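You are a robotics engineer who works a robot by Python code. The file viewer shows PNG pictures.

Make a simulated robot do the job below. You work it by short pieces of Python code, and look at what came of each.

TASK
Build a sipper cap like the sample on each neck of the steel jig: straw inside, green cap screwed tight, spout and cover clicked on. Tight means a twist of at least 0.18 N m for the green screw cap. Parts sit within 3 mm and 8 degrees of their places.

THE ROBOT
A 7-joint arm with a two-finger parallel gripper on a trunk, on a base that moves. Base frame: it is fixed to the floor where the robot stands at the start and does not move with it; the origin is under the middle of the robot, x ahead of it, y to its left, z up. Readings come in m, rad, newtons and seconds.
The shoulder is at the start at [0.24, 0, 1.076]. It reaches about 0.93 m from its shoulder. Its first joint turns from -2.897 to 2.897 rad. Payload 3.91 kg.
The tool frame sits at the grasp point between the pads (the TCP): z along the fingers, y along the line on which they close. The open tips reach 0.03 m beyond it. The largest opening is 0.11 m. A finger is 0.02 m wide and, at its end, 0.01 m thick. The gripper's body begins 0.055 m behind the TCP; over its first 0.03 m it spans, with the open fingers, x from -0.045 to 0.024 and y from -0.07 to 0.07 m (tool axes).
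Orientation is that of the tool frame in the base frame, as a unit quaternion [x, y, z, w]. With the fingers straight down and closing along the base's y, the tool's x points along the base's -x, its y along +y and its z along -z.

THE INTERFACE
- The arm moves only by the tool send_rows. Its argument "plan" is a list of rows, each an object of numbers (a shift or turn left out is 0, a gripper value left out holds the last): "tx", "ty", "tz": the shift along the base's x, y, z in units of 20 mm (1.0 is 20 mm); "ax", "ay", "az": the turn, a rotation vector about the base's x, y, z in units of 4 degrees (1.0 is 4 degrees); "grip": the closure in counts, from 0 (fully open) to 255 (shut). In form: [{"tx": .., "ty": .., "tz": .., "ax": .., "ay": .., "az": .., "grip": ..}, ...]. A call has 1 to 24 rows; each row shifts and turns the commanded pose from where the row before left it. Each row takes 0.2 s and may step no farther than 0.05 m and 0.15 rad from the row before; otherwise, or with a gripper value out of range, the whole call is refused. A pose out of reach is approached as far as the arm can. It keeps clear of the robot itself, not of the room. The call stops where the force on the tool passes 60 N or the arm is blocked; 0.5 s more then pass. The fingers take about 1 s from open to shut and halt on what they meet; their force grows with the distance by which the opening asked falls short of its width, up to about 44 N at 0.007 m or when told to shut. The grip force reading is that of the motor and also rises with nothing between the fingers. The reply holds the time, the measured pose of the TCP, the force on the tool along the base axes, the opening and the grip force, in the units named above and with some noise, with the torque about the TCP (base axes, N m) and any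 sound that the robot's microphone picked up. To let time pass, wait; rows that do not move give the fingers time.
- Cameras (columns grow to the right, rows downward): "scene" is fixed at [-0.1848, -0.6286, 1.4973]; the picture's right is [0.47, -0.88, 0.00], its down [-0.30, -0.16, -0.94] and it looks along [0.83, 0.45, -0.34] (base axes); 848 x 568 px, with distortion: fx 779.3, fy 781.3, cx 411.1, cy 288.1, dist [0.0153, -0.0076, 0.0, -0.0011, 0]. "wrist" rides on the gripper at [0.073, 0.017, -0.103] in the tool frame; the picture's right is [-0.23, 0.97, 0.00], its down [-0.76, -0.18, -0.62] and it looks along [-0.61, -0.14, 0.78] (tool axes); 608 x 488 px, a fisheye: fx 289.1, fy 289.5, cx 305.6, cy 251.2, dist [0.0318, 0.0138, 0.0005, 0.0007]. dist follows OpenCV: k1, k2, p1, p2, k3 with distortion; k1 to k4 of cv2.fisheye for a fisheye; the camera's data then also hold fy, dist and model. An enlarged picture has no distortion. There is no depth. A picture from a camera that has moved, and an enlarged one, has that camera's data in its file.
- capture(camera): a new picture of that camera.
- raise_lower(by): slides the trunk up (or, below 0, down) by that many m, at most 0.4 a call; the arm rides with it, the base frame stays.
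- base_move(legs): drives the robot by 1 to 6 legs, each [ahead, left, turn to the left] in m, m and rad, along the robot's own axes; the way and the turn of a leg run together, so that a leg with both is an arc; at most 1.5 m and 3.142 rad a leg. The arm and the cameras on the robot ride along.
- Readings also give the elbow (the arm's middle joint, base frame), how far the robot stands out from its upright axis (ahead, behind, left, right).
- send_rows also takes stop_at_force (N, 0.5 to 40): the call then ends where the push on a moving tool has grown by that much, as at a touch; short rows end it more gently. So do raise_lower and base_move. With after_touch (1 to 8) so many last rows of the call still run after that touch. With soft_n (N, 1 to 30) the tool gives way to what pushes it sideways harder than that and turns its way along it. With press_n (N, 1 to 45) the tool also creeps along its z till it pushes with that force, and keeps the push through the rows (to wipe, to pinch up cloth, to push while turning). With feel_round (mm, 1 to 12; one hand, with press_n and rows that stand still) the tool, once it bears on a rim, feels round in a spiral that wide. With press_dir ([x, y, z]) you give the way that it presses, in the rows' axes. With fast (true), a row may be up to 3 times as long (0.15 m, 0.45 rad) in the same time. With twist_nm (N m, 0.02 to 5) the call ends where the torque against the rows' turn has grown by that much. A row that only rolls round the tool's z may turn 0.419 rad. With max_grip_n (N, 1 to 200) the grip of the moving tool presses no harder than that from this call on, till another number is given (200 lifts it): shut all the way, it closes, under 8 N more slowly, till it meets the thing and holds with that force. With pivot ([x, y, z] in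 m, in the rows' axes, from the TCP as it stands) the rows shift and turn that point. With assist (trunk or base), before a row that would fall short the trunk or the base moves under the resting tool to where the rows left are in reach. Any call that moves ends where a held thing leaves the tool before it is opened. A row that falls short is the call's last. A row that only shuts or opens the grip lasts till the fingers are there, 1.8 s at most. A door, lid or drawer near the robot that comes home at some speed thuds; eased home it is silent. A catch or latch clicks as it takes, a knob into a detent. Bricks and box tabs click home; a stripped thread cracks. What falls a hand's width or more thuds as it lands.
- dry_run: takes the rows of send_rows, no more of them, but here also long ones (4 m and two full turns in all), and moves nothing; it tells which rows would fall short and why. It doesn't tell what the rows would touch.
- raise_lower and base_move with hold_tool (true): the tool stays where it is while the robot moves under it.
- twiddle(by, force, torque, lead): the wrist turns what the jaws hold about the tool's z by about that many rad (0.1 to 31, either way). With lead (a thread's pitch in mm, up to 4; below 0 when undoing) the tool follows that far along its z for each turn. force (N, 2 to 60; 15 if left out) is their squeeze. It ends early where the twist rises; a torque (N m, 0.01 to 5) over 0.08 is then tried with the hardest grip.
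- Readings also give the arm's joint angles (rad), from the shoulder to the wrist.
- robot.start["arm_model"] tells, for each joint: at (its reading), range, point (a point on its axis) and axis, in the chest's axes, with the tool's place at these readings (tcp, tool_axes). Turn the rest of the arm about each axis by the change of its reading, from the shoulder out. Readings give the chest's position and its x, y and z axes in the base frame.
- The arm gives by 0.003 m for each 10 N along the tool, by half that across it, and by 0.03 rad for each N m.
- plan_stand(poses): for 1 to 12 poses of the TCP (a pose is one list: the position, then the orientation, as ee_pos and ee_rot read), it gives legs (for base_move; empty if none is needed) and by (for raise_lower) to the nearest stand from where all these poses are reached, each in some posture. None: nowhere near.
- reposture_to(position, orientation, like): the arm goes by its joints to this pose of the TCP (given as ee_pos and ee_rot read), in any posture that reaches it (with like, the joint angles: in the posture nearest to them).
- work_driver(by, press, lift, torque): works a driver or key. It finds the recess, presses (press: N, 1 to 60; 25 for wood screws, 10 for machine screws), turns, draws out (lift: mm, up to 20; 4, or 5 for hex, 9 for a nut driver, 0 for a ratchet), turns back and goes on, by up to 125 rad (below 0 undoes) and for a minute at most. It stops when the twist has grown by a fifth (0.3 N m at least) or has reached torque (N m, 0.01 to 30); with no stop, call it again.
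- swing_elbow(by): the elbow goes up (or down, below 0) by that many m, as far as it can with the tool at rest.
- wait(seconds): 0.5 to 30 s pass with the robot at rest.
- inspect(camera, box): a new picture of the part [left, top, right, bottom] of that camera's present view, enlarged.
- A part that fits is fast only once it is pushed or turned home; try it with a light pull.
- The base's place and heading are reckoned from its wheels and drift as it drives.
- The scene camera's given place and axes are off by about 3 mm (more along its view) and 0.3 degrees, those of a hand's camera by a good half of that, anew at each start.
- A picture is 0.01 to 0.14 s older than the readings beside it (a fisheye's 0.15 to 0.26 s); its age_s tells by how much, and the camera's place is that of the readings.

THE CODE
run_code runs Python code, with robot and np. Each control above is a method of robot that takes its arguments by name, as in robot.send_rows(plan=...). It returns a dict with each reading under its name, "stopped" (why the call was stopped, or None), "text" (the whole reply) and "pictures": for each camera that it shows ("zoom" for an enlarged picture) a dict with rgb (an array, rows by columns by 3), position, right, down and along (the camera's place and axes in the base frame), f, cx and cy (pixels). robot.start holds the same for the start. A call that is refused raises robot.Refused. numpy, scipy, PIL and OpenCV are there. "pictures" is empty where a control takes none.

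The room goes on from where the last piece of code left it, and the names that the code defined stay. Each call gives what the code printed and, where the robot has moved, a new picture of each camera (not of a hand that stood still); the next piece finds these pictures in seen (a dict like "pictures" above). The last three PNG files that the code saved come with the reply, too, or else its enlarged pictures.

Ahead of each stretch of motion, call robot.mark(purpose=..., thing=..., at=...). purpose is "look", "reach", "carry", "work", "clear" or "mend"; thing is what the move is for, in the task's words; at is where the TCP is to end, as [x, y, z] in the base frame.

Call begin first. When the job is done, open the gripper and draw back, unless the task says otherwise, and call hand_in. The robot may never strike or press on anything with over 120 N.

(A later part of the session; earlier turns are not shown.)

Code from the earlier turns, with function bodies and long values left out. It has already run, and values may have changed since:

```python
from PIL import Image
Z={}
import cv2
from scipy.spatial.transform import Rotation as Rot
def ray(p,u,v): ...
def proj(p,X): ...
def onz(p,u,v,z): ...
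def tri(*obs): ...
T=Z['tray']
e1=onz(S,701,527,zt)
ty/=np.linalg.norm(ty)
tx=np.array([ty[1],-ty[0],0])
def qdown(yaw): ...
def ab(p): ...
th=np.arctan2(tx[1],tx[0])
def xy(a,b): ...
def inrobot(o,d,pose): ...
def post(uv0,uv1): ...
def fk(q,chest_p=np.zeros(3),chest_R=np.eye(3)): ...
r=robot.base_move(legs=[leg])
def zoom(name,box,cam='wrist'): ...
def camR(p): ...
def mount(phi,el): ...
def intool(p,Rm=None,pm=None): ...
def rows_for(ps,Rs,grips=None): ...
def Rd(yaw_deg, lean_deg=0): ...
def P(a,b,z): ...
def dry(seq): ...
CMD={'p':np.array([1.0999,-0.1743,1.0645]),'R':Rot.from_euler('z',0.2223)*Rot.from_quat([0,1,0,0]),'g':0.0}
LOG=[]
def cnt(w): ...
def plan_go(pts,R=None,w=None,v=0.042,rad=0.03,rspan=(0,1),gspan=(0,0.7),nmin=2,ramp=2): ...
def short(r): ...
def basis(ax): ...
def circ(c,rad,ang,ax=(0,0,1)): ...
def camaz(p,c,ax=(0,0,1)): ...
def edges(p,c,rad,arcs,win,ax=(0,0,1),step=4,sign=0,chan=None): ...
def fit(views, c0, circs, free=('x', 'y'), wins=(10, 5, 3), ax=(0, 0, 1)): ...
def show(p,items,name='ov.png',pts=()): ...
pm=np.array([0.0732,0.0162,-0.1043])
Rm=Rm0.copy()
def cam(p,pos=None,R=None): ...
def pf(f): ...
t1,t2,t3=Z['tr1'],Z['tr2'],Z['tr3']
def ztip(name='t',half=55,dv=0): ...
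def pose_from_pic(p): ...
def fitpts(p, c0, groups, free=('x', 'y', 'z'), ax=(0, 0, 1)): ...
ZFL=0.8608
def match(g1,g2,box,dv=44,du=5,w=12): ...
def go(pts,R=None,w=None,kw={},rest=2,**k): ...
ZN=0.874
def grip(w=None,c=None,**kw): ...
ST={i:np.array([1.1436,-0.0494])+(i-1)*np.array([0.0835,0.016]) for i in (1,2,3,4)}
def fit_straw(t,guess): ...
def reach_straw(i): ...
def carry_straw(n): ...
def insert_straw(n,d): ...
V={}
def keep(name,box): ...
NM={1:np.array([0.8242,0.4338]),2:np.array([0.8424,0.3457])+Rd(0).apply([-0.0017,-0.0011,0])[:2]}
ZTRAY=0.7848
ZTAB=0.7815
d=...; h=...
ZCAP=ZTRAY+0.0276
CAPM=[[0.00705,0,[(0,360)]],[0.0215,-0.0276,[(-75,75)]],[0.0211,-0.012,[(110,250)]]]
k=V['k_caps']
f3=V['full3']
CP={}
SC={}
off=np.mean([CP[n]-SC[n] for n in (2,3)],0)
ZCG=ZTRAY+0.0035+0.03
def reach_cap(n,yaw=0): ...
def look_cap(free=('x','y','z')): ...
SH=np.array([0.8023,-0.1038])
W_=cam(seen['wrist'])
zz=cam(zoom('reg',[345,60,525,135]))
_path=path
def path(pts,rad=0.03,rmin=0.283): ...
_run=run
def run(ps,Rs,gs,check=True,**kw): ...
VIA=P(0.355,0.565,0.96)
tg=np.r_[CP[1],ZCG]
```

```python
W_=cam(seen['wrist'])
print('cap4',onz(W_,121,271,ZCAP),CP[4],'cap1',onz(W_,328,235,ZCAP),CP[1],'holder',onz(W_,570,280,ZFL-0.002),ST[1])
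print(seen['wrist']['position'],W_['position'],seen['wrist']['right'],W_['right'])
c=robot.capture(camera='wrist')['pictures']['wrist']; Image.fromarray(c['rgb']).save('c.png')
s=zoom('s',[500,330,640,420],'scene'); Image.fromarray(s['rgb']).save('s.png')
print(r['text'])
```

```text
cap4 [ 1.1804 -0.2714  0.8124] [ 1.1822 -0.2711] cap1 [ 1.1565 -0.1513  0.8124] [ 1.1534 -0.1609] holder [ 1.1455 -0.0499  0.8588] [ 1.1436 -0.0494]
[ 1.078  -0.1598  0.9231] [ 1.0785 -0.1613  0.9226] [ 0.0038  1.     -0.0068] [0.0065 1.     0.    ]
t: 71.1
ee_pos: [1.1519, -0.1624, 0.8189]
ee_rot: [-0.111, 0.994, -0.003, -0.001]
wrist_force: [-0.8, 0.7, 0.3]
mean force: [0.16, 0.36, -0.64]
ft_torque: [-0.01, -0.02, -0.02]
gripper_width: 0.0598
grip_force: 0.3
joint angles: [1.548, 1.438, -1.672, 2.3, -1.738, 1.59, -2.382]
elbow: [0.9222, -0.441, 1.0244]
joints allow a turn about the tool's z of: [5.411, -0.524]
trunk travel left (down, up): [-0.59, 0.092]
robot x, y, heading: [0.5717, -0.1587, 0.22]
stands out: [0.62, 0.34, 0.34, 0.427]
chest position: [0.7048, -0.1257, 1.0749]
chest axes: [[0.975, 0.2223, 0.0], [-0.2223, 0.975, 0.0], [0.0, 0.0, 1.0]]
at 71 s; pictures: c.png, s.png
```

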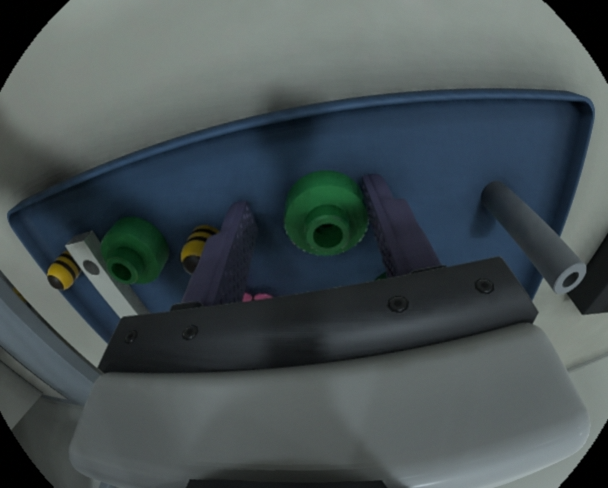

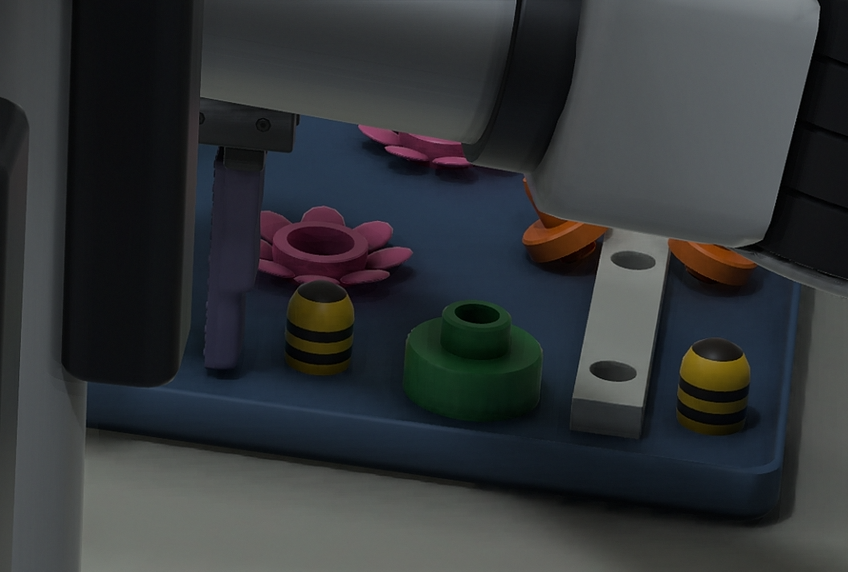

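```python
def look_cap(uv=None,free=('x','y','z'),zc=None):
    t=ztip(half=62,dv=8); tt=intool(Z['t'],Rm,pm)
    zc=CMD['p'][2]-ZCAP if zc is None else zc
    f=fit(tt,[0,0,zc] if uv is None else onz(tt,*uv,zc),[[0.00705,0,[(0,360)]]],free=('x','y'),wins=(25,12,5,3))
    f=fit(tt,f['c'],[[0.00705,0,[(0,360)]],[0.0215,0.0276,[(-45,40)]],[0.0211,0.012,[(150,210)]]],free=free,wins=(8,5,3)); pf(f); show(tt,[f]); return f
f=look_cap((408,387))
f=look_cap((408,387),free=('x','y','r0','r1','r2'))
```

```text
c [-0.0054  0.0087  0.0052] r [7.05, 21.5, 21.1] h [0.0, 27.6, 12.0] ax [0. 0. 1.] med 0.056 121
c [-0.0058  0.0086  0.0059] r [7.14, 21.57, 21.65] h [0.0, 27.6, 12.0] ax [0. 0. 1.] med 0.024 127
at 71 s; pictures: ov.png
```

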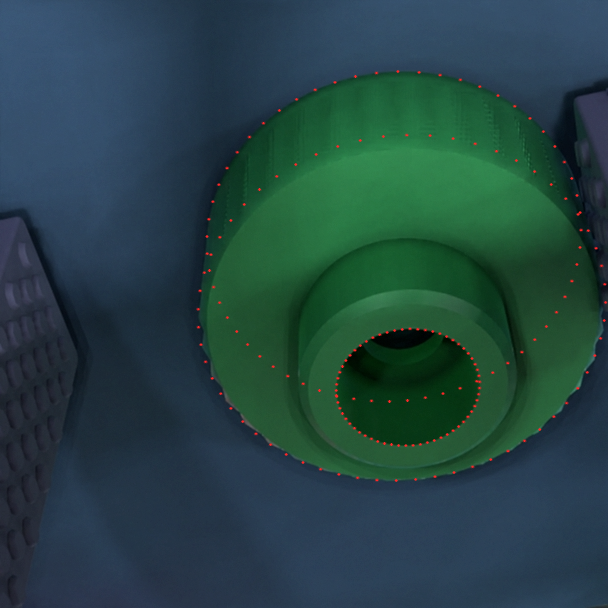

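```python
d=CMD['R'].apply([-0.0057,0.0087,0])
ps,Rs,gs=plan_go([CMD['p']+d],v=0.006)
ps+=[ps[-1]]*2;Rs+=[Rs[-1]]*2
run(ps,Rs,[None]*(len(ps)-1)+[255],max_grip_n=30)
f=look_cap(free=('x','y','r0','r1','r2'))
```

```text
t 74.0 pos [1.1562, -0.1522, 0.8171] err mm [-0.9 -1.  -1.2] rot err [-0.35  0.08 -0.01] 
  F [0.2, 0.2, -0.8] T [-0.03, 0.05, -0.03] w 0.0418 gf 25.7 q [1.515, 1.436, -1.67, 2.293, -1.738, 1.592, -2.356] elb [0.9342, -0.4353, 1.0241] trunk [-0.59, 0.092] stop None
  >> mean force: [0.21, 0.18, 0.06]
  >> joints allow a turn about the tool's z of: [5.411, -0.524]
c [ 0.0013 -0.0001  0.0059] r [6.72, 21.76, 21.28] h [0.0, 27.6, 12.0] ax [0. 0. 1.] med 0.116 89
at 74 s; pictures: scene, wrist, ov.png
```

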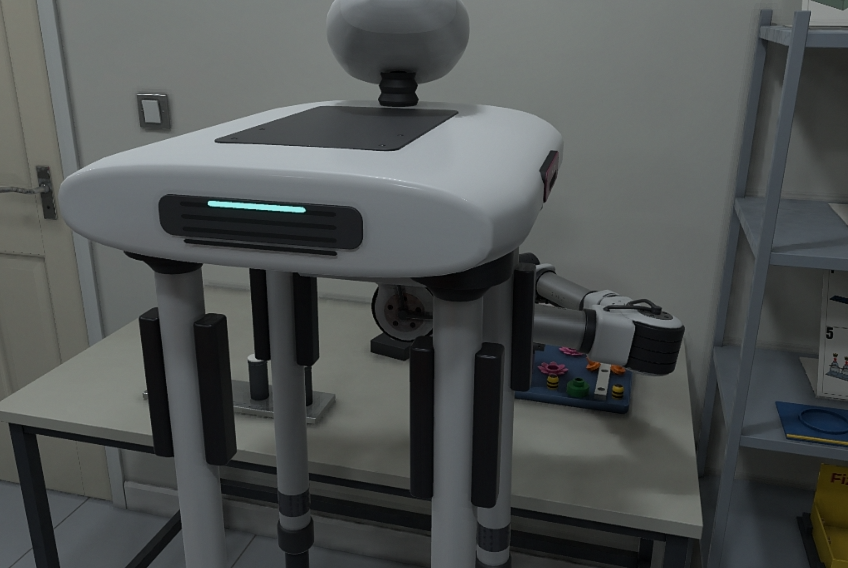

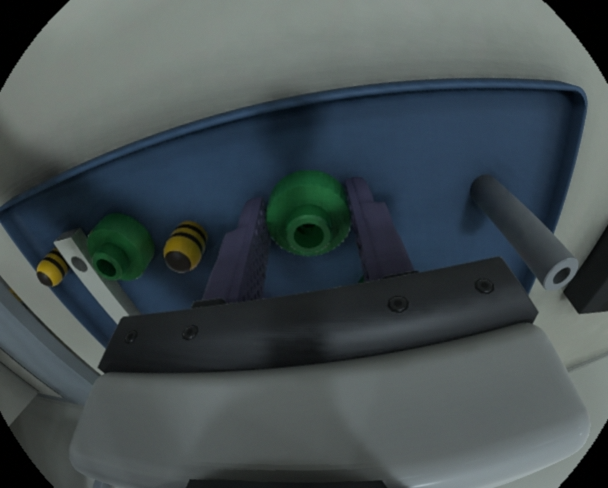

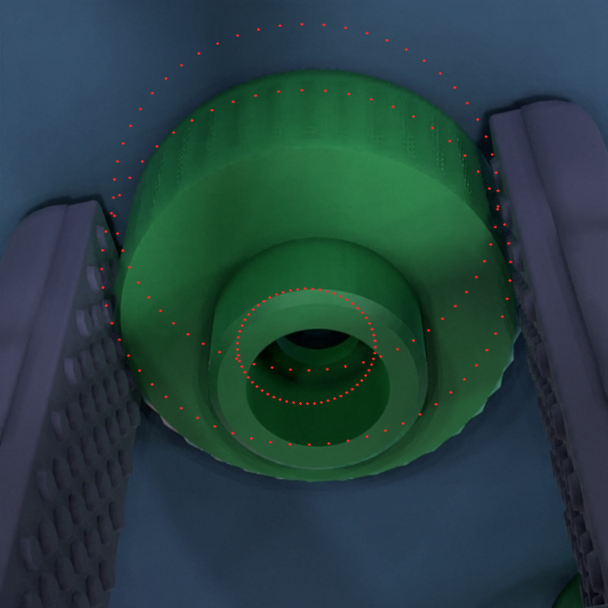

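```python
f=look_cap((318,387),free=('x','y','r0','r1','r2'))
W_=cam(seen['wrist'])
print('cap4',onz(W_,106,265,ZCAP),'cap1',onz(W_,309,235,ZCAP),'holder',onz(W_,562,273,ZFL-0.002))
print(CMD['p'],seen['wrist']['position'],W_['position'],seen['wrist']['along'],W_['along'])
print({k:Z['t'][k] for k in('f','cx','cy')})
tt=intool(Z['t'],Rm,pm)
for uv in [(96,201),(490,116)]: print(onz(tt,*uv,0.03))
```

```text
c [-0.0038 -0.0001  0.0059] r [7.2, 21.88, 21.72] h [0.0, 27.6, 12.0] ax [0. 0. 1.] med 0.026 127
cap4 [ 1.1795 -0.271   0.8124] cap1 [ 1.1601 -0.1504  0.8124] holder [ 1.1447 -0.049   0.8588]
[ 1.1571 -0.1512  0.8183] [ 1.0826 -0.1508  0.9227] [ 1.0821 -0.1515  0.9226] [ 0.6221 -0.0093 -0.7829] [ 0.6224 -0.004  -0.7827]
{'f': 1354.1, 'cx': 301.7, 'cy': 459.0}
[ 0.0097 -0.0219  0.03  ]
[0.0097 0.0218 0.03  ]
at 74 s; pictures: ov.png
```

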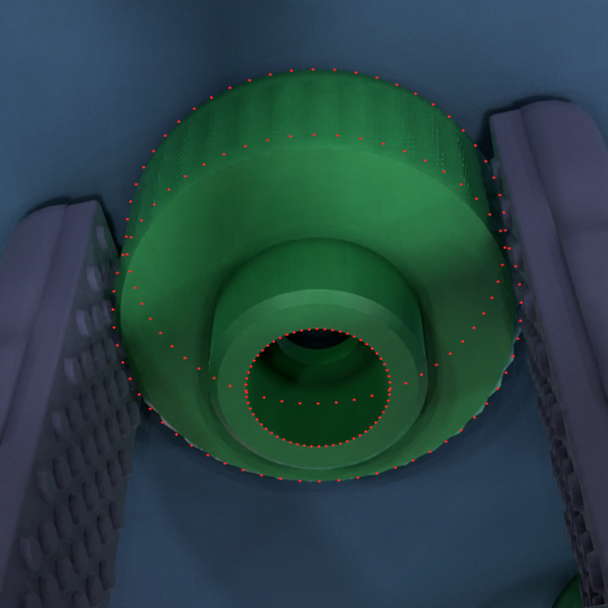

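```python
held=np.array([-0.0038,-0.0001,0.0335])
def lagsim(ps,tau=0.24):
    ps=np.array(list(ps)+[ps[-1]]*6); tt_=np.arange(0,(len(ps)-1)*0.2,0.02)
    U=np.stack([np.interp(tt_,np.arange(len(ps))*0.2,ps[:,j]) for j in range(3)],1); X=U.copy()
    for i in range(1,len(U)): X[i]=X[i-1]+(U[i]-X[i-1])*(1-np.exp(-0.02/tau))
    return X
def carry(tg,R=None,zup=0.955,w=None,via=None,**k):
    p=CMD['p']; via=np.r_[VIA[:2],max(zup,tg[2])] if via is None else via
    pts=[[p[0],p[1],zup],via,tg]
    ps,Rs,gs=plan_go(pts,R,w,rad=[0.04,0.12],v=0.043,ramp=3,rspan=(0.12,0.9),**k)
    X=lagsim(ps); lat=np.linalg.norm(X[:,:2]-p[:2],axis=1)
    print('z when 3/10/30 mm aside',[round(float(X[np.argmax(lat>x),2]),3) for x in (0.003,0.01,0.03)])
    return ps,Rs,gs
def do(ps,Rs,gs,rest=3,**kw):
    return run(ps+[ps[-1]]*rest,Rs+[Rs[-1]]*rest,None if gs is None else gs+[None]*rest,**kw)
tg=np.r_[NM[1]-Rd(0).apply(held)[:2],0.942]
robot.mark(purpose='carry',thing='green cap',at=[float(tg[0]),float(tg[1]),0.898])
do(*carry(tg))
def look_neck(n,top=ZN+0.002):
    t=cam(zoom('t',[256,110,356,210])); tt=intool(Z['t'],Rm,pm)
    g=CMD['R'].inv().apply(np.r_[NM[n],top]-CMD['p'])
    fb=fit(tt,g,[[0.0174,0.082,[(-80,80)]]],free=('x','y'),wins=(25,12,5,3)); pf(fb)
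    ff=fit(tt,g,[[0.0172,0.002,[(-45,45)],dict(sign=-1)]],free=('x','y'),wins=(25,12,5,3)); pf(ff)
    show(tt,[fb,ff]); return fb,ff
fb,ff=look_neck(1)
```

```text
z when 3/10/30 mm aside [0.9, 0.919, 0.936]
t 79.2 pos [0.8198, 0.4321, 0.9423] err mm [-0.7 -1.   0.3] rot err [-0.35  0.08 -0.01] 
  F [-0.1, -0.3, 0.5] T [-0.03, -0.01, 0.01] w 0.0418 gf 25.8 q [-0.485, 1.834, -1.63, 1.642, -1.306, 1.499, -1.031] elb [1.0426, 0.1508, 1.1648] trunk [-0.59, 0.092] stop None
  >> mean force: [-0.32, 0.14, 0.05]
  >> joints allow a turn about the tool's z of: [4.189, -1.92]
c [-0.0049 -0.0005  0.066 ] r [17.4] h [82.0] ax [0. 0. 1.] med 0.039 39
c [-0.0036 -0.0006  0.066 ] r [17.2] h [2.0] ax [0. 0. 1.] med 0.026 23
at 79 s; pictures: scene, wrist, ov.png
```

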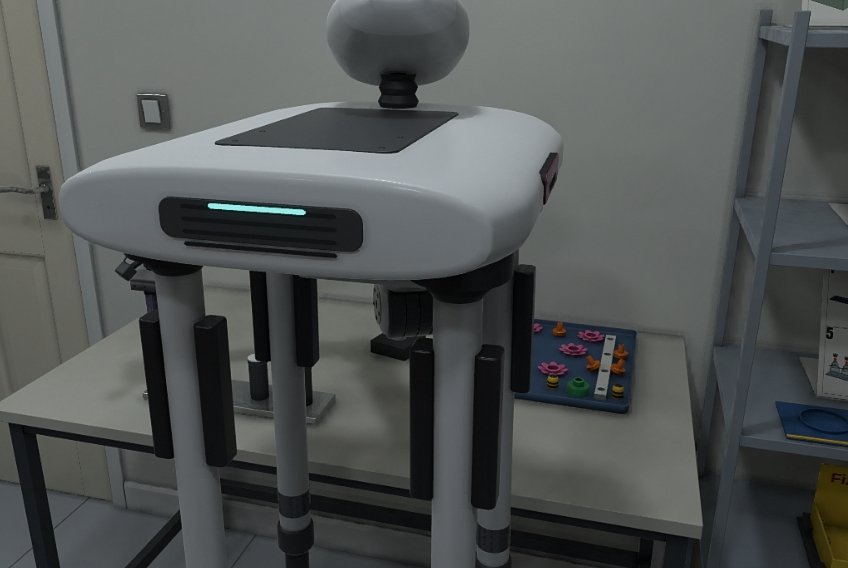

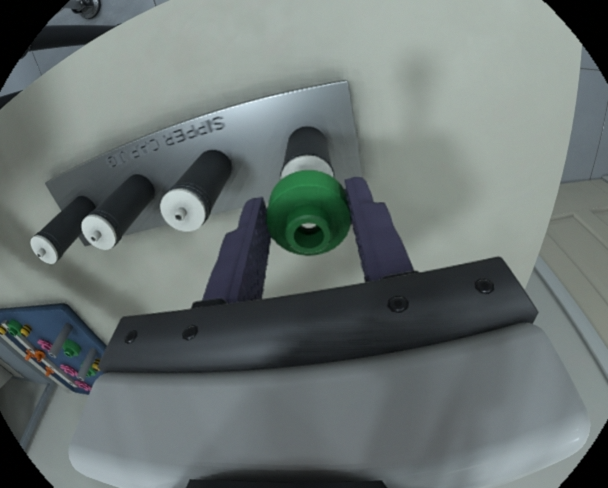

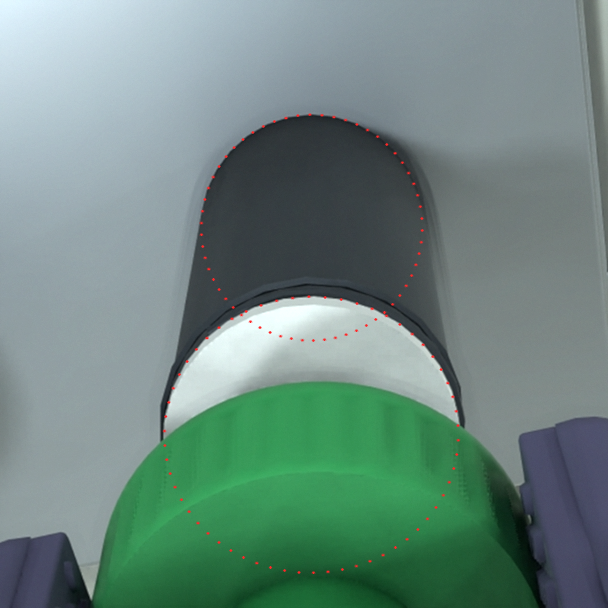

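```python
CMD['R']=Rot.from_rotvec(np.radians([-0.3,0,0]))*Rd(0)
p=CMD['p']+np.array([0.0,-0.0008,0])
zs=list(np.arange(0.938,0.912,-0.005))+list(np.arange(0.910,0.8925,-0.0015))
ps=[CMD['p']]+[np.r_[p[:2],z] for z in zs]
run(ps,[CMD['R']]+[Rd(0)]*len(zs),None,check=False,stop_at_force=3)
print(CMD['p'])
f=look_cap((318,387),free=('x','y','r0','r1','r2'),zc=0.0059)
```

```text
t 82.3 pos [0.8222, 0.4304, 0.9016] err mm [ 1.7 -1.9 -0. ] rot err [0.08 0.35 0.11] 
  F [0.0, 0.4, -0.2] T [-0.09, -0.03, -0.03] w 0.0418 gf 25.5 q [-0.482, 1.784, -1.681, 1.667, -1.363, 1.44, -1.018] elb [1.047, 0.151, 1.1451] trunk [-0.588, 0.094] stop stopped in row 13: the force on the tool changed by as much as was asked; the commanded pose now lies on the row's line, as far along as the tool got
  >> joints allow a turn about the tool's z of: [4.189, -1.92]
  >> stopped in row 13: the force on the tool changed by as much as was asked; the commanded pose now lies on the row's line, as far along as the tool got
[0.8205 0.4323 0.9016]
c [-0.0038 -0.0001  0.0059] r [7.2, 21.81, 21.68] h [0.0, 27.6, 12.0] ax [0. 0. 1.] med 0.001 127
at 82 s; pictures: scene, wrist, ov.png
```

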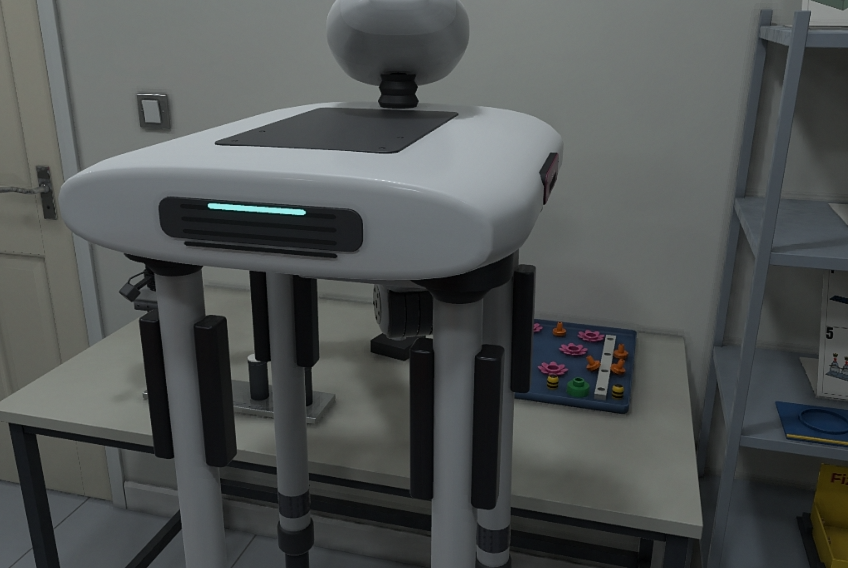

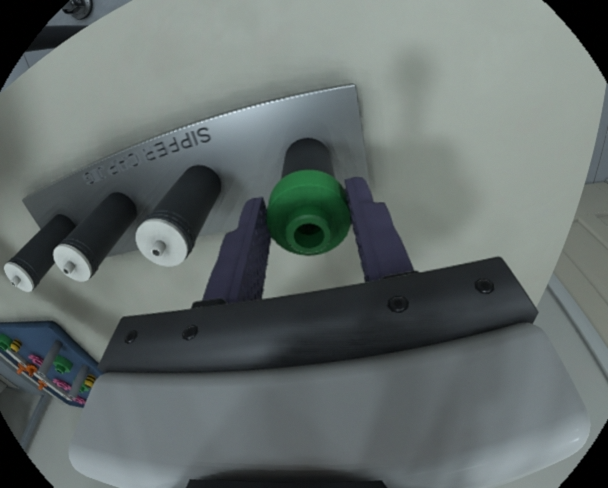

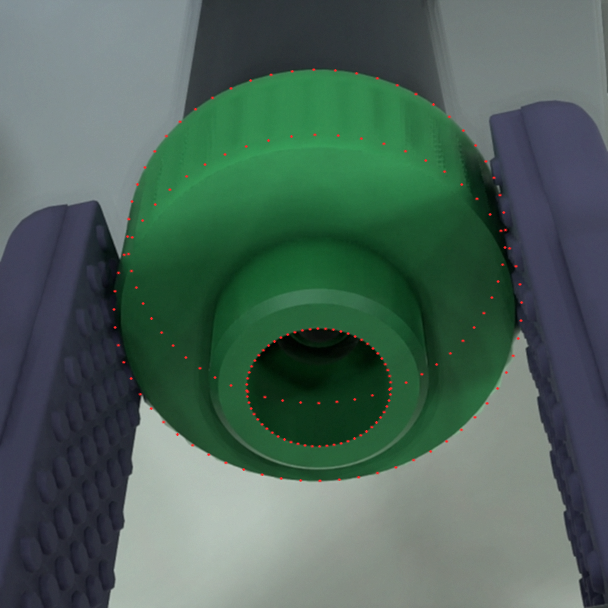

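```python
robot.mark(purpose='work',thing='green cap',at=[float(NM[1][0]),float(NM[1][1]),0.897])
p=CMD['p']+CMD['R'].apply([-0.0038,-0.0001,0])
run([CMD['p'],CMD['p'],(CMD['p']+p)/2,p,p,p],[CMD['R']]*6,[None,cnt(0.052),None,None,None,None],check=False)
f=look_cap((305,357),free=('x','y','z'),zc=0.0059)
```

```text
t 83.9 pos [0.8244, 0.4311, 0.9009] err mm [ 0.2 -1.9 -0.7] rot err [0.08 0.35 0.11] 
  F [-0.4, 0.7, -0.4] T [0.01, 0.0, -0.02] w 0.0514 gf 0.1 q [-0.476, 1.784, -1.681, 1.663, -1.363, 1.44, -1.025] elb [1.0498, 0.1529, 1.1457] trunk [-0.588, 0.094] stop None
  >> mean force: [-0.16, 0.07, 0.58]
  >> joints allow a turn about the tool's z of: [4.189, -1.92]
c [0.0009 0.0003 0.0044] r [7.05, 21.5, 21.1] h [0.0, 27.6, 12.0] ax [0. 0. 1.] med 0.071 126
at 84 s; pictures: scene, wrist, ov.png
```

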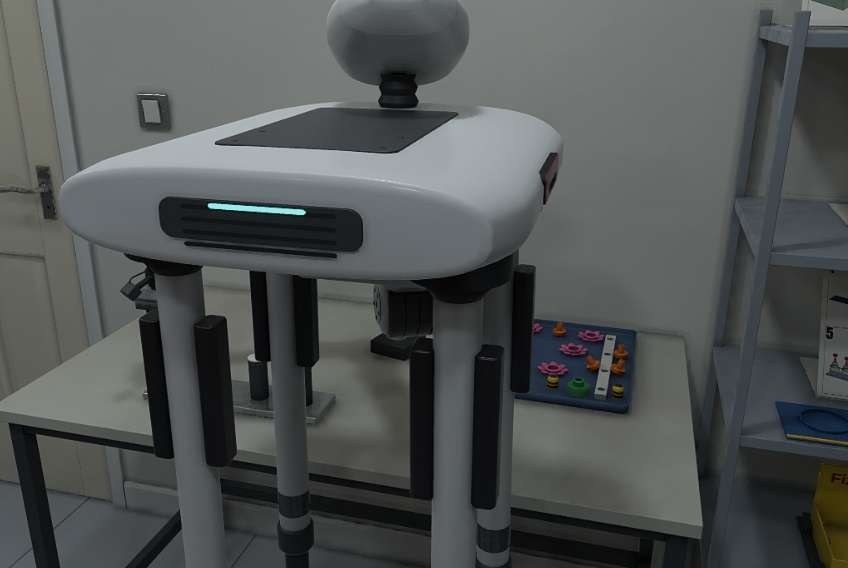

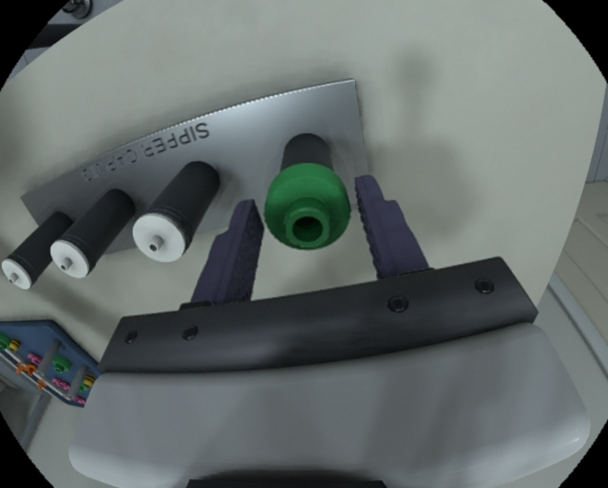

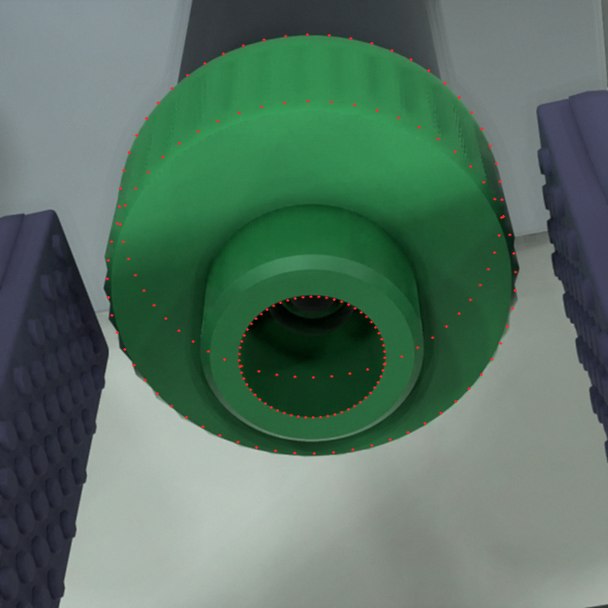

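```python
r=robot.twiddle(by=14,force=15,torque=0.25,lead=3); LOG.append(r); print(r['text'])
print({k:v for k,v in r.items() if k not in('text','pictures')})
Q=Rot.from_quat(r['ee_rot']); print('yaw',np.degrees((Q*Rd(0).inv()).as_rotvec()))
t=ztip(half=62,dv=8)
```

```text
t: 123.0
ee_pos: [0.8239, 0.4313, 0.8966]
ee_rot: [0.254, 0.967, -0.003, 0.002]
wrist_force: [0.5, 0.1, -0.6]
mean force: [-0.08, -0.13, 0.08]
ft_torque: [-0.02, 0.0, 0.02]
gripper_width: 0.064
grip_force: 0.0
joint angles: [-0.483, 1.785, -1.695, 1.66, -1.363, 1.436, -0.288]
elbow: [1.047, 0.1528, 1.1467]
trunk travel left (down, up): [-0.588, 0.094]
robot x, y, heading: [0.5717, -0.1587, 0.22]
stands out: [0.61, 0.34, 0.606, 0.34]
chest position: [0.7047, -0.1253, 1.073]
chest axes: [[0.975, 0.2223, 0.0], [-0.2223, 0.975, 0.0], [0.0, 0.0, 1.0]]
fingers rolled: 7.889
strokes: 5
stopped: the twist at the wrist rose to the torque asked for
{'stopped': 'the twist at the wrist rose to the torque asked for', 't': 123.0, 'ee_pos': [0.8239, 0.4313, 0.8966], 'ee_rot': [0.254, 0.967, -0.003, 0.002], 'wrist_force': [0.5, 0.1, -0.6], 'mean force': [-0.08, -0.13, 0.08], 'ft_torque': [-0.02, 0.0, 0.02], 'gripper_width': 0.064, 'grip_force': 0.0, 'joint angles': [-0.483, 1.785, -1.695, 1.66, -1.363, 1.436, -0.288], 'elbow': [1.047, 0.1528, 1.1467], 'trunk travel left (down, up)': [-0.588, 0.094], 'robot x, y, heading': [0.5717, -0.1587, 0.22], 'stands out': [0.61, 0.34, 0.606, 0.34], 'chest position': [0.7047, -0.1253, 1.073], 'chest axes': [[0.975, 0.2223, 0.0], [-0.2223, 0.975, 0.0], [0.0, 0.0, 1.0]], 'fingers rolled': 7.889, 'strokes': 5}
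yaw [ -0.3235  -0.2721 -42.1838]
at 123 s; pictures: scene, wrist, 145_zoom.png
```

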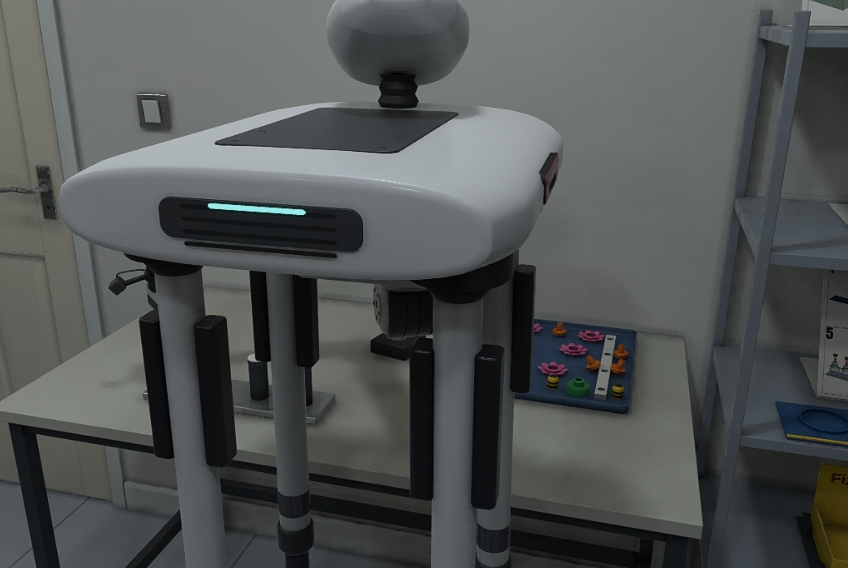

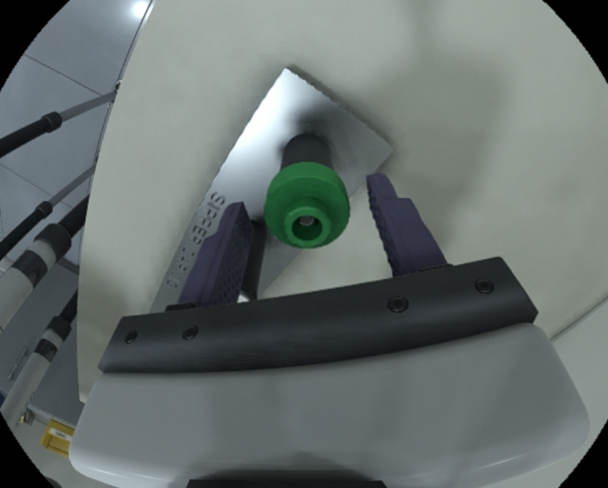

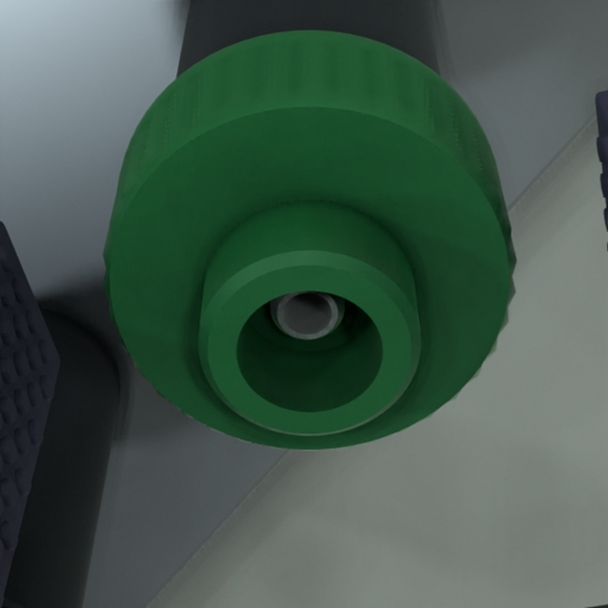

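```python
def yaw_of(q): 
    x=Rot.from_quat(q).apply([-1,0,0]); return float((np.degrees(np.arctan2(x[1],x[0])-th)+180)%360-180)
CAPT=[[0.0072,0,[(0,360)]],[0.0218,0.0276,[(-45,40)]],[0.0217,0.012,[(150,210)]]]
def look_cap(uv=None,free=('x','y'),zc=None,half=62,dv=8,g=None):
    t=ztip(half=half,dv=dv); tt=intool(Z['t'],Rm,pm)
    zc=CMD['p'][2]-ZCAP if zc is None else zc
    g=([0,0,zc] if uv is None else onz(tt,*uv,zc)) if g is None else g
    f=fit(tt,g,CAPT[:1],free=('x','y'),wins=(25,12,5,3))
    f=fit(tt,f['c'],CAPT,free=free,wins=(8,5,3)); pf(f); show(tt,[f]); return f
CMD['R']=Rd(yaw_of(r['ee_rot']))
f=look_cap(zc=0.0065,free=('x','y','z'))
CMD['p']=np.r_[NM[1]-CMD['R'].apply(f['c'])[:2],0.8976]; print(CMD['p'], 'cap top',CMD['p'][2]-f['c'][2])
FL={};BEE={};SP={}
ZFT=ZTRAY+0.0105
for n,uv in [(1,(442,367)),(2,(572,241)),(3,(686,157)),(4,(293,102))]:
    f=fit(t3,onz(t3,*uv,ZFT),[[0.0115,0,[(0,360)]]],free=('x','y','r0'),wins=(5,3,2)); pf(f); FL[n]=f['c'][:2]+off
for n,(im,uv) in {1:(t3,(440,491)),2:(t3,(40,266)),3:(t2,(549,481))}.items():
    f=fit(im,onz(im,*uv,ZTRAY),[[0.0113,0,[(-80,80)]]],free=('x','y','r0'),wins=(6,3,2)); pf(f); BEE[n]=f['c'][:2]+off
BEE[4]=onz(t1,383,209,ZTRAY)[:2]+off
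for n,(im,uv) in {1:(t3,(485,132)),2:(t2,(573,164)),3:(t2,(377,250)),4:(t2,(553,273))}.items(): SP[n]=onz(im,*uv,ZTRAY+0.015)[:2]+off
RAIL=[onz(t2,*uv,ZTRAY+0.012)[:2]+off for uv in [(386,454),(467,462),(538,41),(469,33)]]
for nm,D in [('cap',CP),('fl',FL),('bee',BEE),('sp',SP),('st',ST),('rail',dict(enumerate(RAIL)))]:
    for n,p in D.items(): print(nm,n,p,ab(np.r_[p,0])[:2])
```

```text
c [ 0.0003 -0.      0.0064] r [7.2, 21.8, 21.7] h [0.0, 27.6, 12.0] ax [0. 0. 1.] med 0.05 126
[0.8245 0.4337 0.8976] cap top 0.8912076835009141
c [ 1.2393 -0.1938  0.7953] r [11.39] h [0.0] ax [0. 0. 1.] med 0.069 90
c [ 1.3529 -0.2022  0.7953] r [11.34] h [0.0] ax [0. 0. 1.] med 0.071 90
c [ 1.4438 -0.2153  0.7953] r [11.35] h [0.0] ax [0. 0. 1.] med 0.073 90
c [ 1.4256 -0.0745  0.7953] r [11.33] h [0.0] ax [0. 0. 1.] med 0.097 90
c [ 1.1731 -0.2156  0.7848] r [10.26] h [0.0] ax [0. 0. 1.] med 0.038 37
c [ 1.2684 -0.0402  0.7848] r [10.32] h [0.0] ax [0. 0. 1.] med 0.074 40
c [ 1.1929 -0.3398  0.7848] r [10.29] h [0.0] ax [0. 0. 1.] med 0.043 40
cap 2 [ 1.2216 -0.0938] [0.461  0.3623]
cap 3 [ 1.313  -0.1022] [0.5484 0.3339]
cap 1 [ 1.1534 -0.1609] [0.3798 0.3119]
cap 4 [ 1.1822 -0.2711] [0.3835 0.1981]
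fl 1 [ 1.2448 -0.1987] [0.4606 0.2548]
fl 2 [ 1.3584 -0.2071] [0.5695 0.2216]
fl 3 [ 1.4492 -0.2202] [0.6552 0.1888]
fl 4 [ 1.4311 -0.0794] [0.6685 0.3301]
bee 1 [ 1.1786 -0.2205] [0.3911 0.2482]
bee 2 [ 1.2738 -0.0451] [0.5228 0.3982]
bee 3 [ 1.1983 -0.3447] [0.383  0.1227]
bee 4 [1.4399 0.0162] [0.6983 0.4214]
sp 1 [ 1.4268 -0.1531] [0.6481 0.2592]
sp 2 [ 1.3726 -0.3065] [0.5614 0.1215]
sp 3 [ 1.2864 -0.2717] [0.485  0.1745]
sp 4 [ 1.2953 -0.3203] [0.483  0.1251]
st 1 [ 1.1436 -0.0494] [0.3948 0.4228]
st 2 [ 1.2271 -0.0334] [0.4798 0.42  ]
st 3 [ 1.3106 -0.0174] [0.5647 0.4172]
st 4 [ 1.3941 -0.0014] [0.6497 0.4143]
rail 0 [ 1.1692 -0.3078] [0.3627 0.1651]
rail 1 [ 1.1749 -0.3282] [0.3638 0.144 ]
rail 2 [ 1.4669 -0.272 ] [0.661  0.1343]
rail 3 [ 1.4629 -0.2511] [0.6617 0.1556]
at 123 s; pictures: ov.png
```

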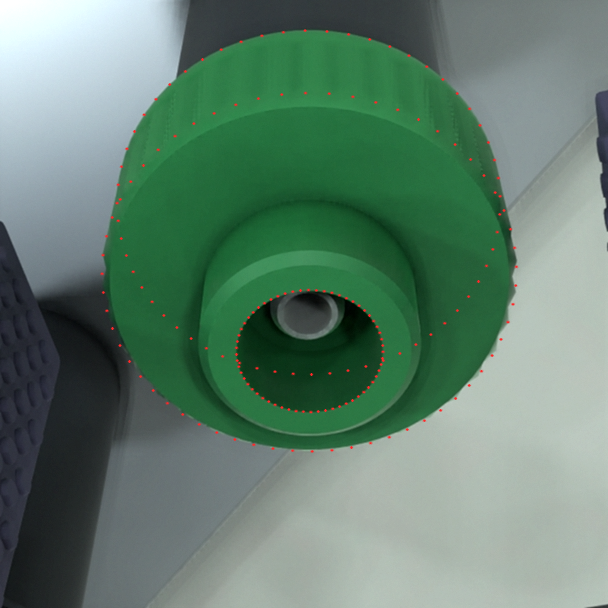

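```python
for uv in [(200,128),(300,102),(450,88),(578,97)]: print('rim',ab(onz(W_,*uv,ZTAB+0.017)))
for uv in [(35,372),(765,478),(795,195)]: print('rim scene',ab(np.r_[onz(T,*uv,ZTAB+0.017)[:2]+off,0]))
OBS={}
for n,p in CP.items():
    if n!=1: OBS['cap%d'%n]=(p,0.022)
for n,p in FL.items(): OBS['fl%d'%n]=(p,0.032)
for n,p in BEE.items(): OBS['bee%d'%n]=(p,0.0108)
for n,p in SP.items(): OBS['sp%d'%n]=(p,0.016)
for n,p in ST.items(): OBS['st%d'%n]=(p,0.009)
RIM=dict(a0=0.345,a1=0.708,b0=0.098,b1=0.468)
def clear(c,yaw,w,skip=(),thick=0.0105,rail=True):
    R=Rd(yaw); best=(1,'')
    xs,ys=np.meshgrid(np.linspace(-0.01,0.01,7),np.linspace(0,1,4))
    for sg in (1,-1):
        for tk,tall in ((thick,False),(0.018,True)):
            pts=R.apply(np.stack([xs.ravel(),sg*(w/2+ys.ravel()*tk),0*xs.ravel()],1))[:,:2]+c
            for k,(p,rad) in OBS.items():
                if k in skip or (tall and not k.startswith(('st','bee'))): continue
                best=min(best,(float(np.linalg.norm(pts-p,axis=1).min()-rad),k))
            if not tall:
                poly=np.array(RAIL,np.float32)*1000
                if rail: best=min(best,(min(-cv2.pointPolygonTest(poly,(float(q[0]*1000),float(q[1]*1000)),True) for q in pts)/1000,'rail'))
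                A=(pts-e1[:2])@tx[:2]; B_=(pts-e1[:2])@ty[:2]
                best=min(best,(float(min(A.min()-RIM['a0'],RIM['a1']-A.max(),B_.min()-RIM['b0'],RIM['b1']-B_.max())),'rim'))
    return round(best[0]*1000,1),best[1]
for n in (2,3,4): print(n,[(y,clear(CP[n],y,0.054,('cap%d'%n,))) for y in range(-90,31,15)])
```

```text
rim [0.3303 0.2848 0.7985]
rim [0.3314 0.33   0.7985]
rim [0.3354 0.395  0.7985]
rim [0.3421 0.4727 0.7985]
rim scene [0.3415 0.4778 0.    ]
rim scene [0.325  0.1028 0.    ]
rim scene [0.6983 0.0912 0.    ]
2 [(-90, (20.1, 'bee2')), (-75, (14.7, 'bee2')), (-60, (15.6, 'bee2')), (-45, (10.8, 'st2')), (-30, (5.6, 'st2')), (-15, (6.6, 'st2')), (0, (6.4, 'st2')), (15, (14.8, 'st2')), (30, (26.1, 'st2'))]
3 [(-90, (31.1, 'cap2')), (-75, (34.2, 'cap2')), (-60, (41.0, 'cap2')), (-45, (36.1, 'st3')), (-30, (30.3, 'st3')), (-15, (22.3, 'bee2')), (0, (14.0, 'bee2')), (15, (13.0, 'bee2')), (30, (12.7, 'bee2'))]
4 [(-90, (1.0, 'rim')), (-75, (-0.3, 'rim')), (-60, (1.0, 'rim')), (-45, (-0.6, 'rail')), (-30, (-4.2, 'rail')), (-15, (-5.3, 'bee1')), (0, (-5.6, 'bee1')), (15, (-5.2, 'rail')), (30, (-3.5, 'rail'))]
at 123 s; pictures: none, as the robot has not moved
```

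```python
RIM['a0']=0.336
def reach(xy_,z,yaw,w,thing,zend,zup=0.96,lean=0,R=None):
    tg=np.r_[xy_,z]
    robot.mark(purpose='reach',thing=thing,at=[float(xy_[0]),float(xy_[1]),float(zend)])
    p=CMD['p']
    ps,Rs,gs=plan_go([[p[0],p[1],zup],np.r_[VIA[:2],zup],tg],Rd(yaw,lean) if R is None else R,w,rad=[0.035,0.12],v=0.044,ramp=3,rspan=(0.12,0.9),gspan=(0.2,0.8))
    if gs is not None: gs=[None]*6+gs[6:]
    X=lagsim(ps); lat=np.linalg.norm(X[:,:2]-p[:2],axis=1)
    print('z when 3/10/30 mm aside',[round(float(X[np.argmax(lat>x),2]),3) for x in (0.003,0.01,0.03)],'rows',len(ps)-1)
    return do(ps,Rs,gs)
def zoom_at(X,half,name='t'):
    u,v=proj(cam(robot.start['pictures']['wrist']),[X])[0]
    u=np.clip(u,half,608-half); v=np.clip(v,half,488-half)
    return cam(zoom(name,[u-half,v-half,u+half,v+half]))
CAPW=[[0.0072,0,[(0,360)]],[0.0218,-0.0276,[(-60,60)]],[0.0217,-0.012,[(130,230)]]]
def hover_cap(n,yaw):
    reach(CP[n],0.90,yaw,0.054,'green cap',ZCG)
    t=zoom_at(np.r_[CP[n],ZCAP-0.01],45)
    f=fit(t,np.r_[CP[n],ZCAP],CAPW[:1],wins=(25,12,5,3)); f=fit(t,f['c'],CAPW,wins=(6,3)); pf(f); show(t,[f]); print((f['c'][:2]-CP[n])*1000)
    return f
robot.mark(purpose='clear',thing='green cap',at=[0.8245,0.4337,0.96])
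f=hover_cap(2,15)
```

```text
z when 3/10/30 mm aside [0.925, 0.937, 0.948] rows 20
t 127.7 pos [1.2224, -0.0945, 0.8992] err mm [ 0.8 -0.7 -0.8] rot err [-0.17 -0.28  0.13] 
  F [1.0, 0.4, -0.7] T [0.02, 0.0, -0.01] w 0.0533 gf 0.0 q [1.244, 1.536, -1.464, 2.096, -1.553, 1.681, -2.555] elb [1.0192, -0.3944, 1.0604] trunk [-0.588, 0.094] stop None
  >> mean force: [-0.11, 0.18, 0.06]
  >> joints allow a turn about the tool's z of: [5.585, -0.349]
c [ 1.2207 -0.0947  0.8124] r [7.2, 21.8, 21.7] h [0.0, -27.6, -12.0] ax [0. 0. 1.] med 0.073 140
[-0.8551 -0.9203]
at 128 s; pictures: scene, wrist, ov.png
```

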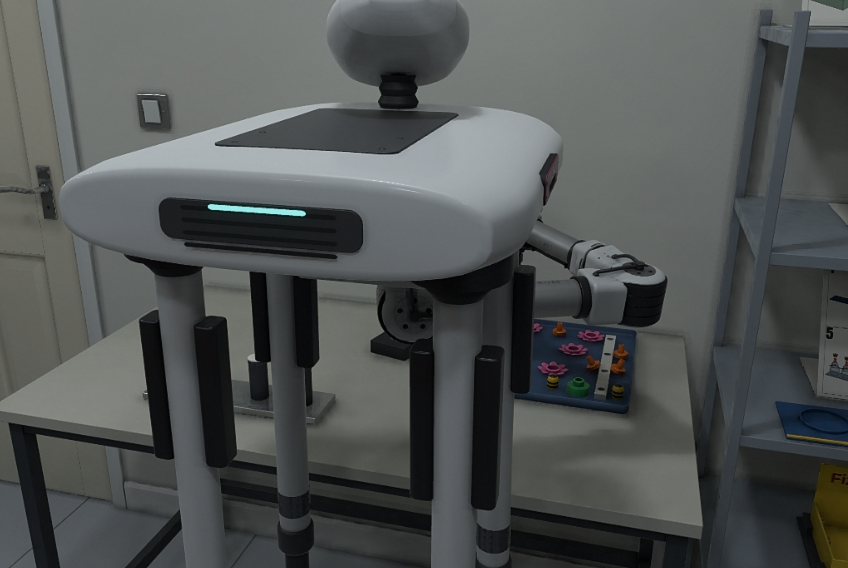

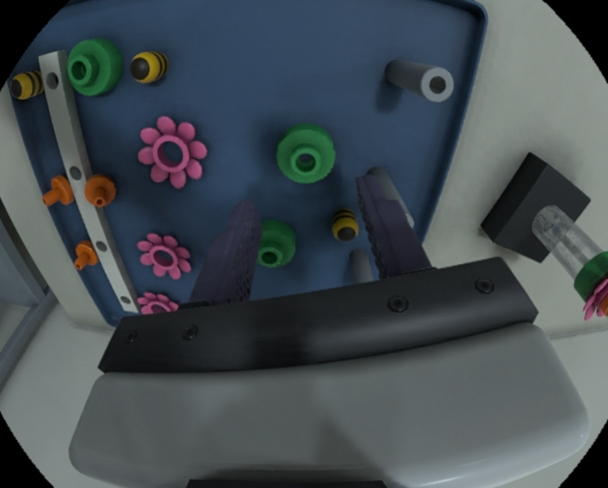

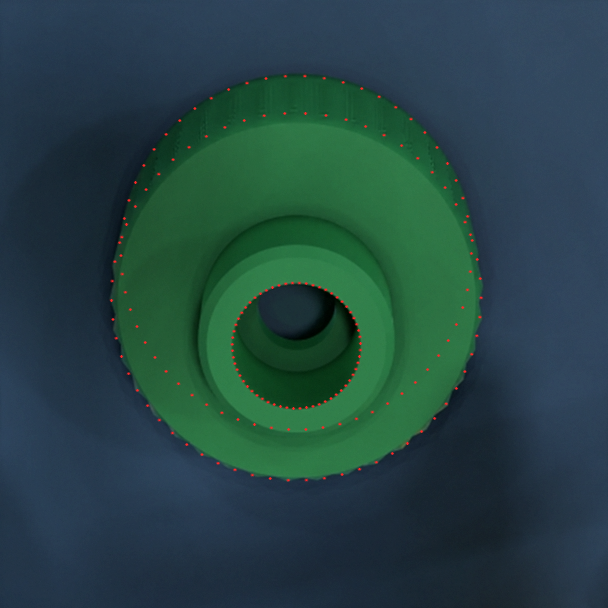

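```python
keep('c2_sp',[35,160,135,280]); keep('c2_fl',[130,110,215,285]); keep('c2_bee',[5,40,175,110]); V['fullc2']=cam(seen['wrist'])
def descend(xy_,z,v=0.022,rest=3,**kw):
    p=CMD['p']; p1=np.r_[xy_,p[2]-min(0.012,0.3*(p[2]-z))]
    ps,Rs,gs=plan_go([p1,np.r_[xy_,z]],v=v,rad=0.005); return do(ps,Rs,gs,rest=rest,**kw)
descend(f['c'][:2],ZCG)
g=look_cap()
```

```text
t 129.6 pos [1.2204, -0.0959, 0.8174] err mm [-0.3 -1.2 -0.9] rot err [-0.14 -0.39  0.13] 
  F [-0.3, -0.5, -0.2] T [-0.04, -0.02, -0.02] w 0.0533 gf 0.1 q [1.262, 1.45, -1.635, 2.098, -1.716, 1.574, -2.564] elb [1.011, -0.3931, 1.0269] trunk [-0.588, 0.094] stop None
  >> mean force: [-0.08, 0.04, -0.07]
  >> joints allow a turn about the tool's z of: [5.585, -0.349]
c [-0.0006 -0.0007  0.0059] r [7.2, 21.8, 21.7] h [0.0, 27.6, 12.0] ax [0. 0. 1.] med 0.05 127
at 130 s; pictures: scene, wrist, ov.png
```

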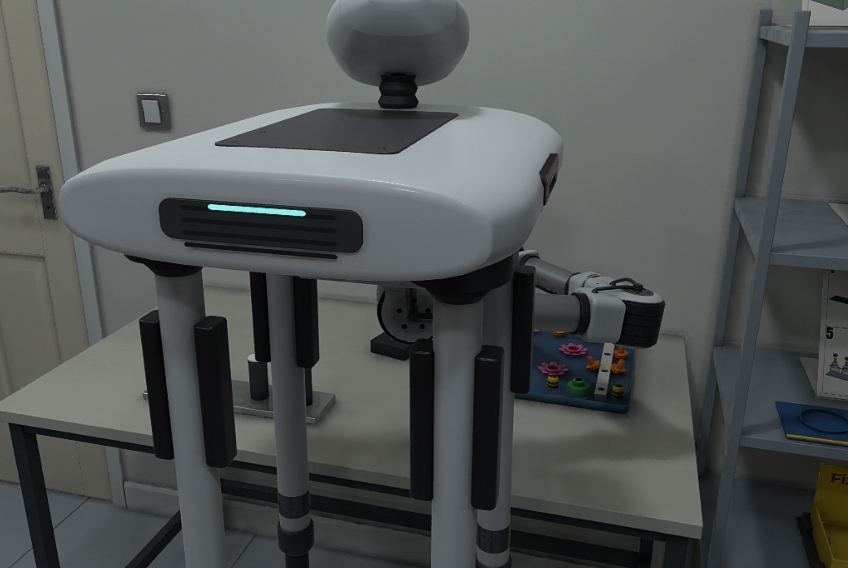

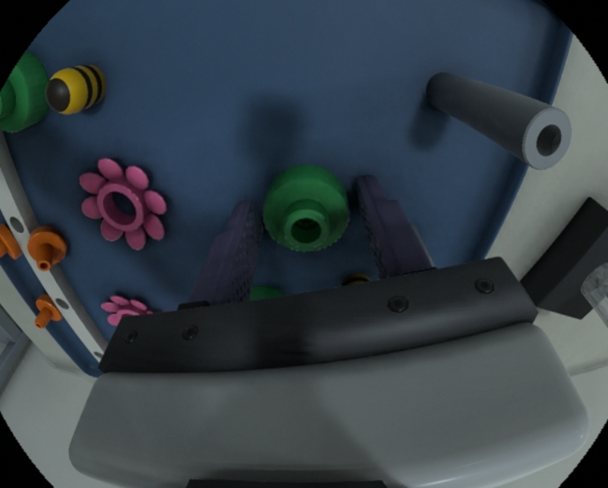

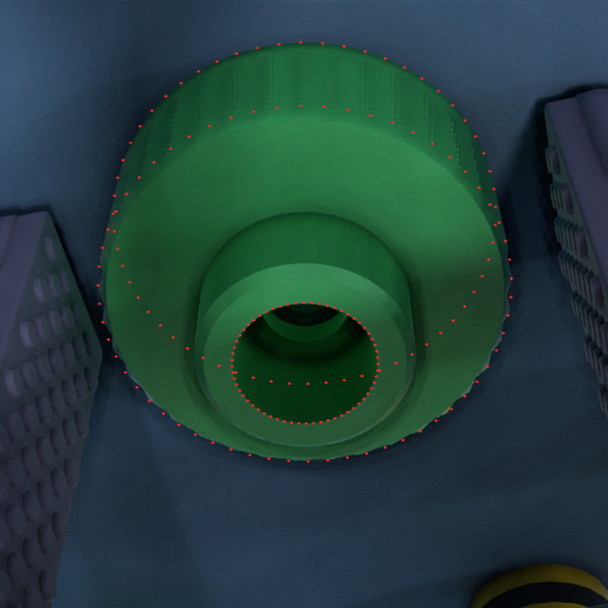

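```python
def close(dtool=None,force=30):
    p=CMD['p']
    if dtool is None or np.hypot(*dtool[:2])<0.0004: return run([p,p],[CMD['R']]*2,[None,255],check=False,max_grip_n=force)
    q=p+CMD['R'].apply([dtool[0],dtool[1],0])
    return run([p,q,q],[CMD['R']]*3,[None,None,255],check=False,max_grip_n=force)
def carry_cap(n):
    g=look_cap(); held=np.r_[g['c'][:2],0.0335]
    tg=np.r_[NM[n]-Rd(0).apply(held)[:2],0.942]
    robot.mark(purpose='carry',thing='green cap',at=[float(tg[0]),float(tg[1]),0.901])
    do(*carry(tg,Rd(0)))
    g=look_cap(zc=0.0059); fb,ff=look_neck(n)
    return g,fb,ff
close(g['c'])
if 0.039<r['gripper_width']<0.045: g,fb,ff=carry_cap(2)
```

```text
t 130.7 pos [1.2215, -0.0964, 0.8177] err mm [-0.1 -1.3 -0.6] rot err [-0.14 -0.39  0.13] 
  F [1.0, 0.1, 0.0] T [0.04, 0.02, 0.0] w 0.0425 gf 29.6 q [1.26, 1.45, -1.635, 2.094, -1.714, 1.574, -2.567] elb [1.0148, -0.3937, 1.0288] trunk [-0.588, 0.094] stop None
  >> joints allow a turn about the tool's z of: [5.585, -0.349]
c [ 0.0004 -0.      0.0059] r [7.2, 21.8, 21.7] h [0.0, 27.6, 12.0] ax [0. 0. 1.] med 0.048 127
z when 3/10/30 mm aside [0.902, 0.921, 0.937]
t 135.4 pos [0.8443, 0.3451, 0.942] err mm [-0.4 -0.   0. ] rot err [-0.32 -0.27  0.11] 
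  F [-0.5, 0.0, -0.4] T [-0.03, -0.02, 0.0] w 0.0425 gf 29.6 q [-0.25, 1.869, -1.571, 1.969, -1.295, 1.464, -0.939] elb [1.0946, 0.0844, 1.1804] trunk [-0.588, 0.094] stop None
  >> mean force: [-0.3, 0.29, 0.13]
  >> joints allow a turn about the tool's z of: [4.014, -2.094]
c [ 0.0003 -0.      0.0059] r [7.2, 21.8, 21.7] h [0.0, 27.6, 12.0] ax [0. 0. 1.] med 0.046 127
c [0.0033 0.0006 0.066 ] r [17.4] h [82.0] ax [0. 0. 1.] med 0.042 38
c [ 0.0027 -0.0013  0.066 ] r [17.2] h [2.0] ax [0. 0. 1.] med 0.026 23
at 135 s; pictures: scene, wrist, ov.png
```

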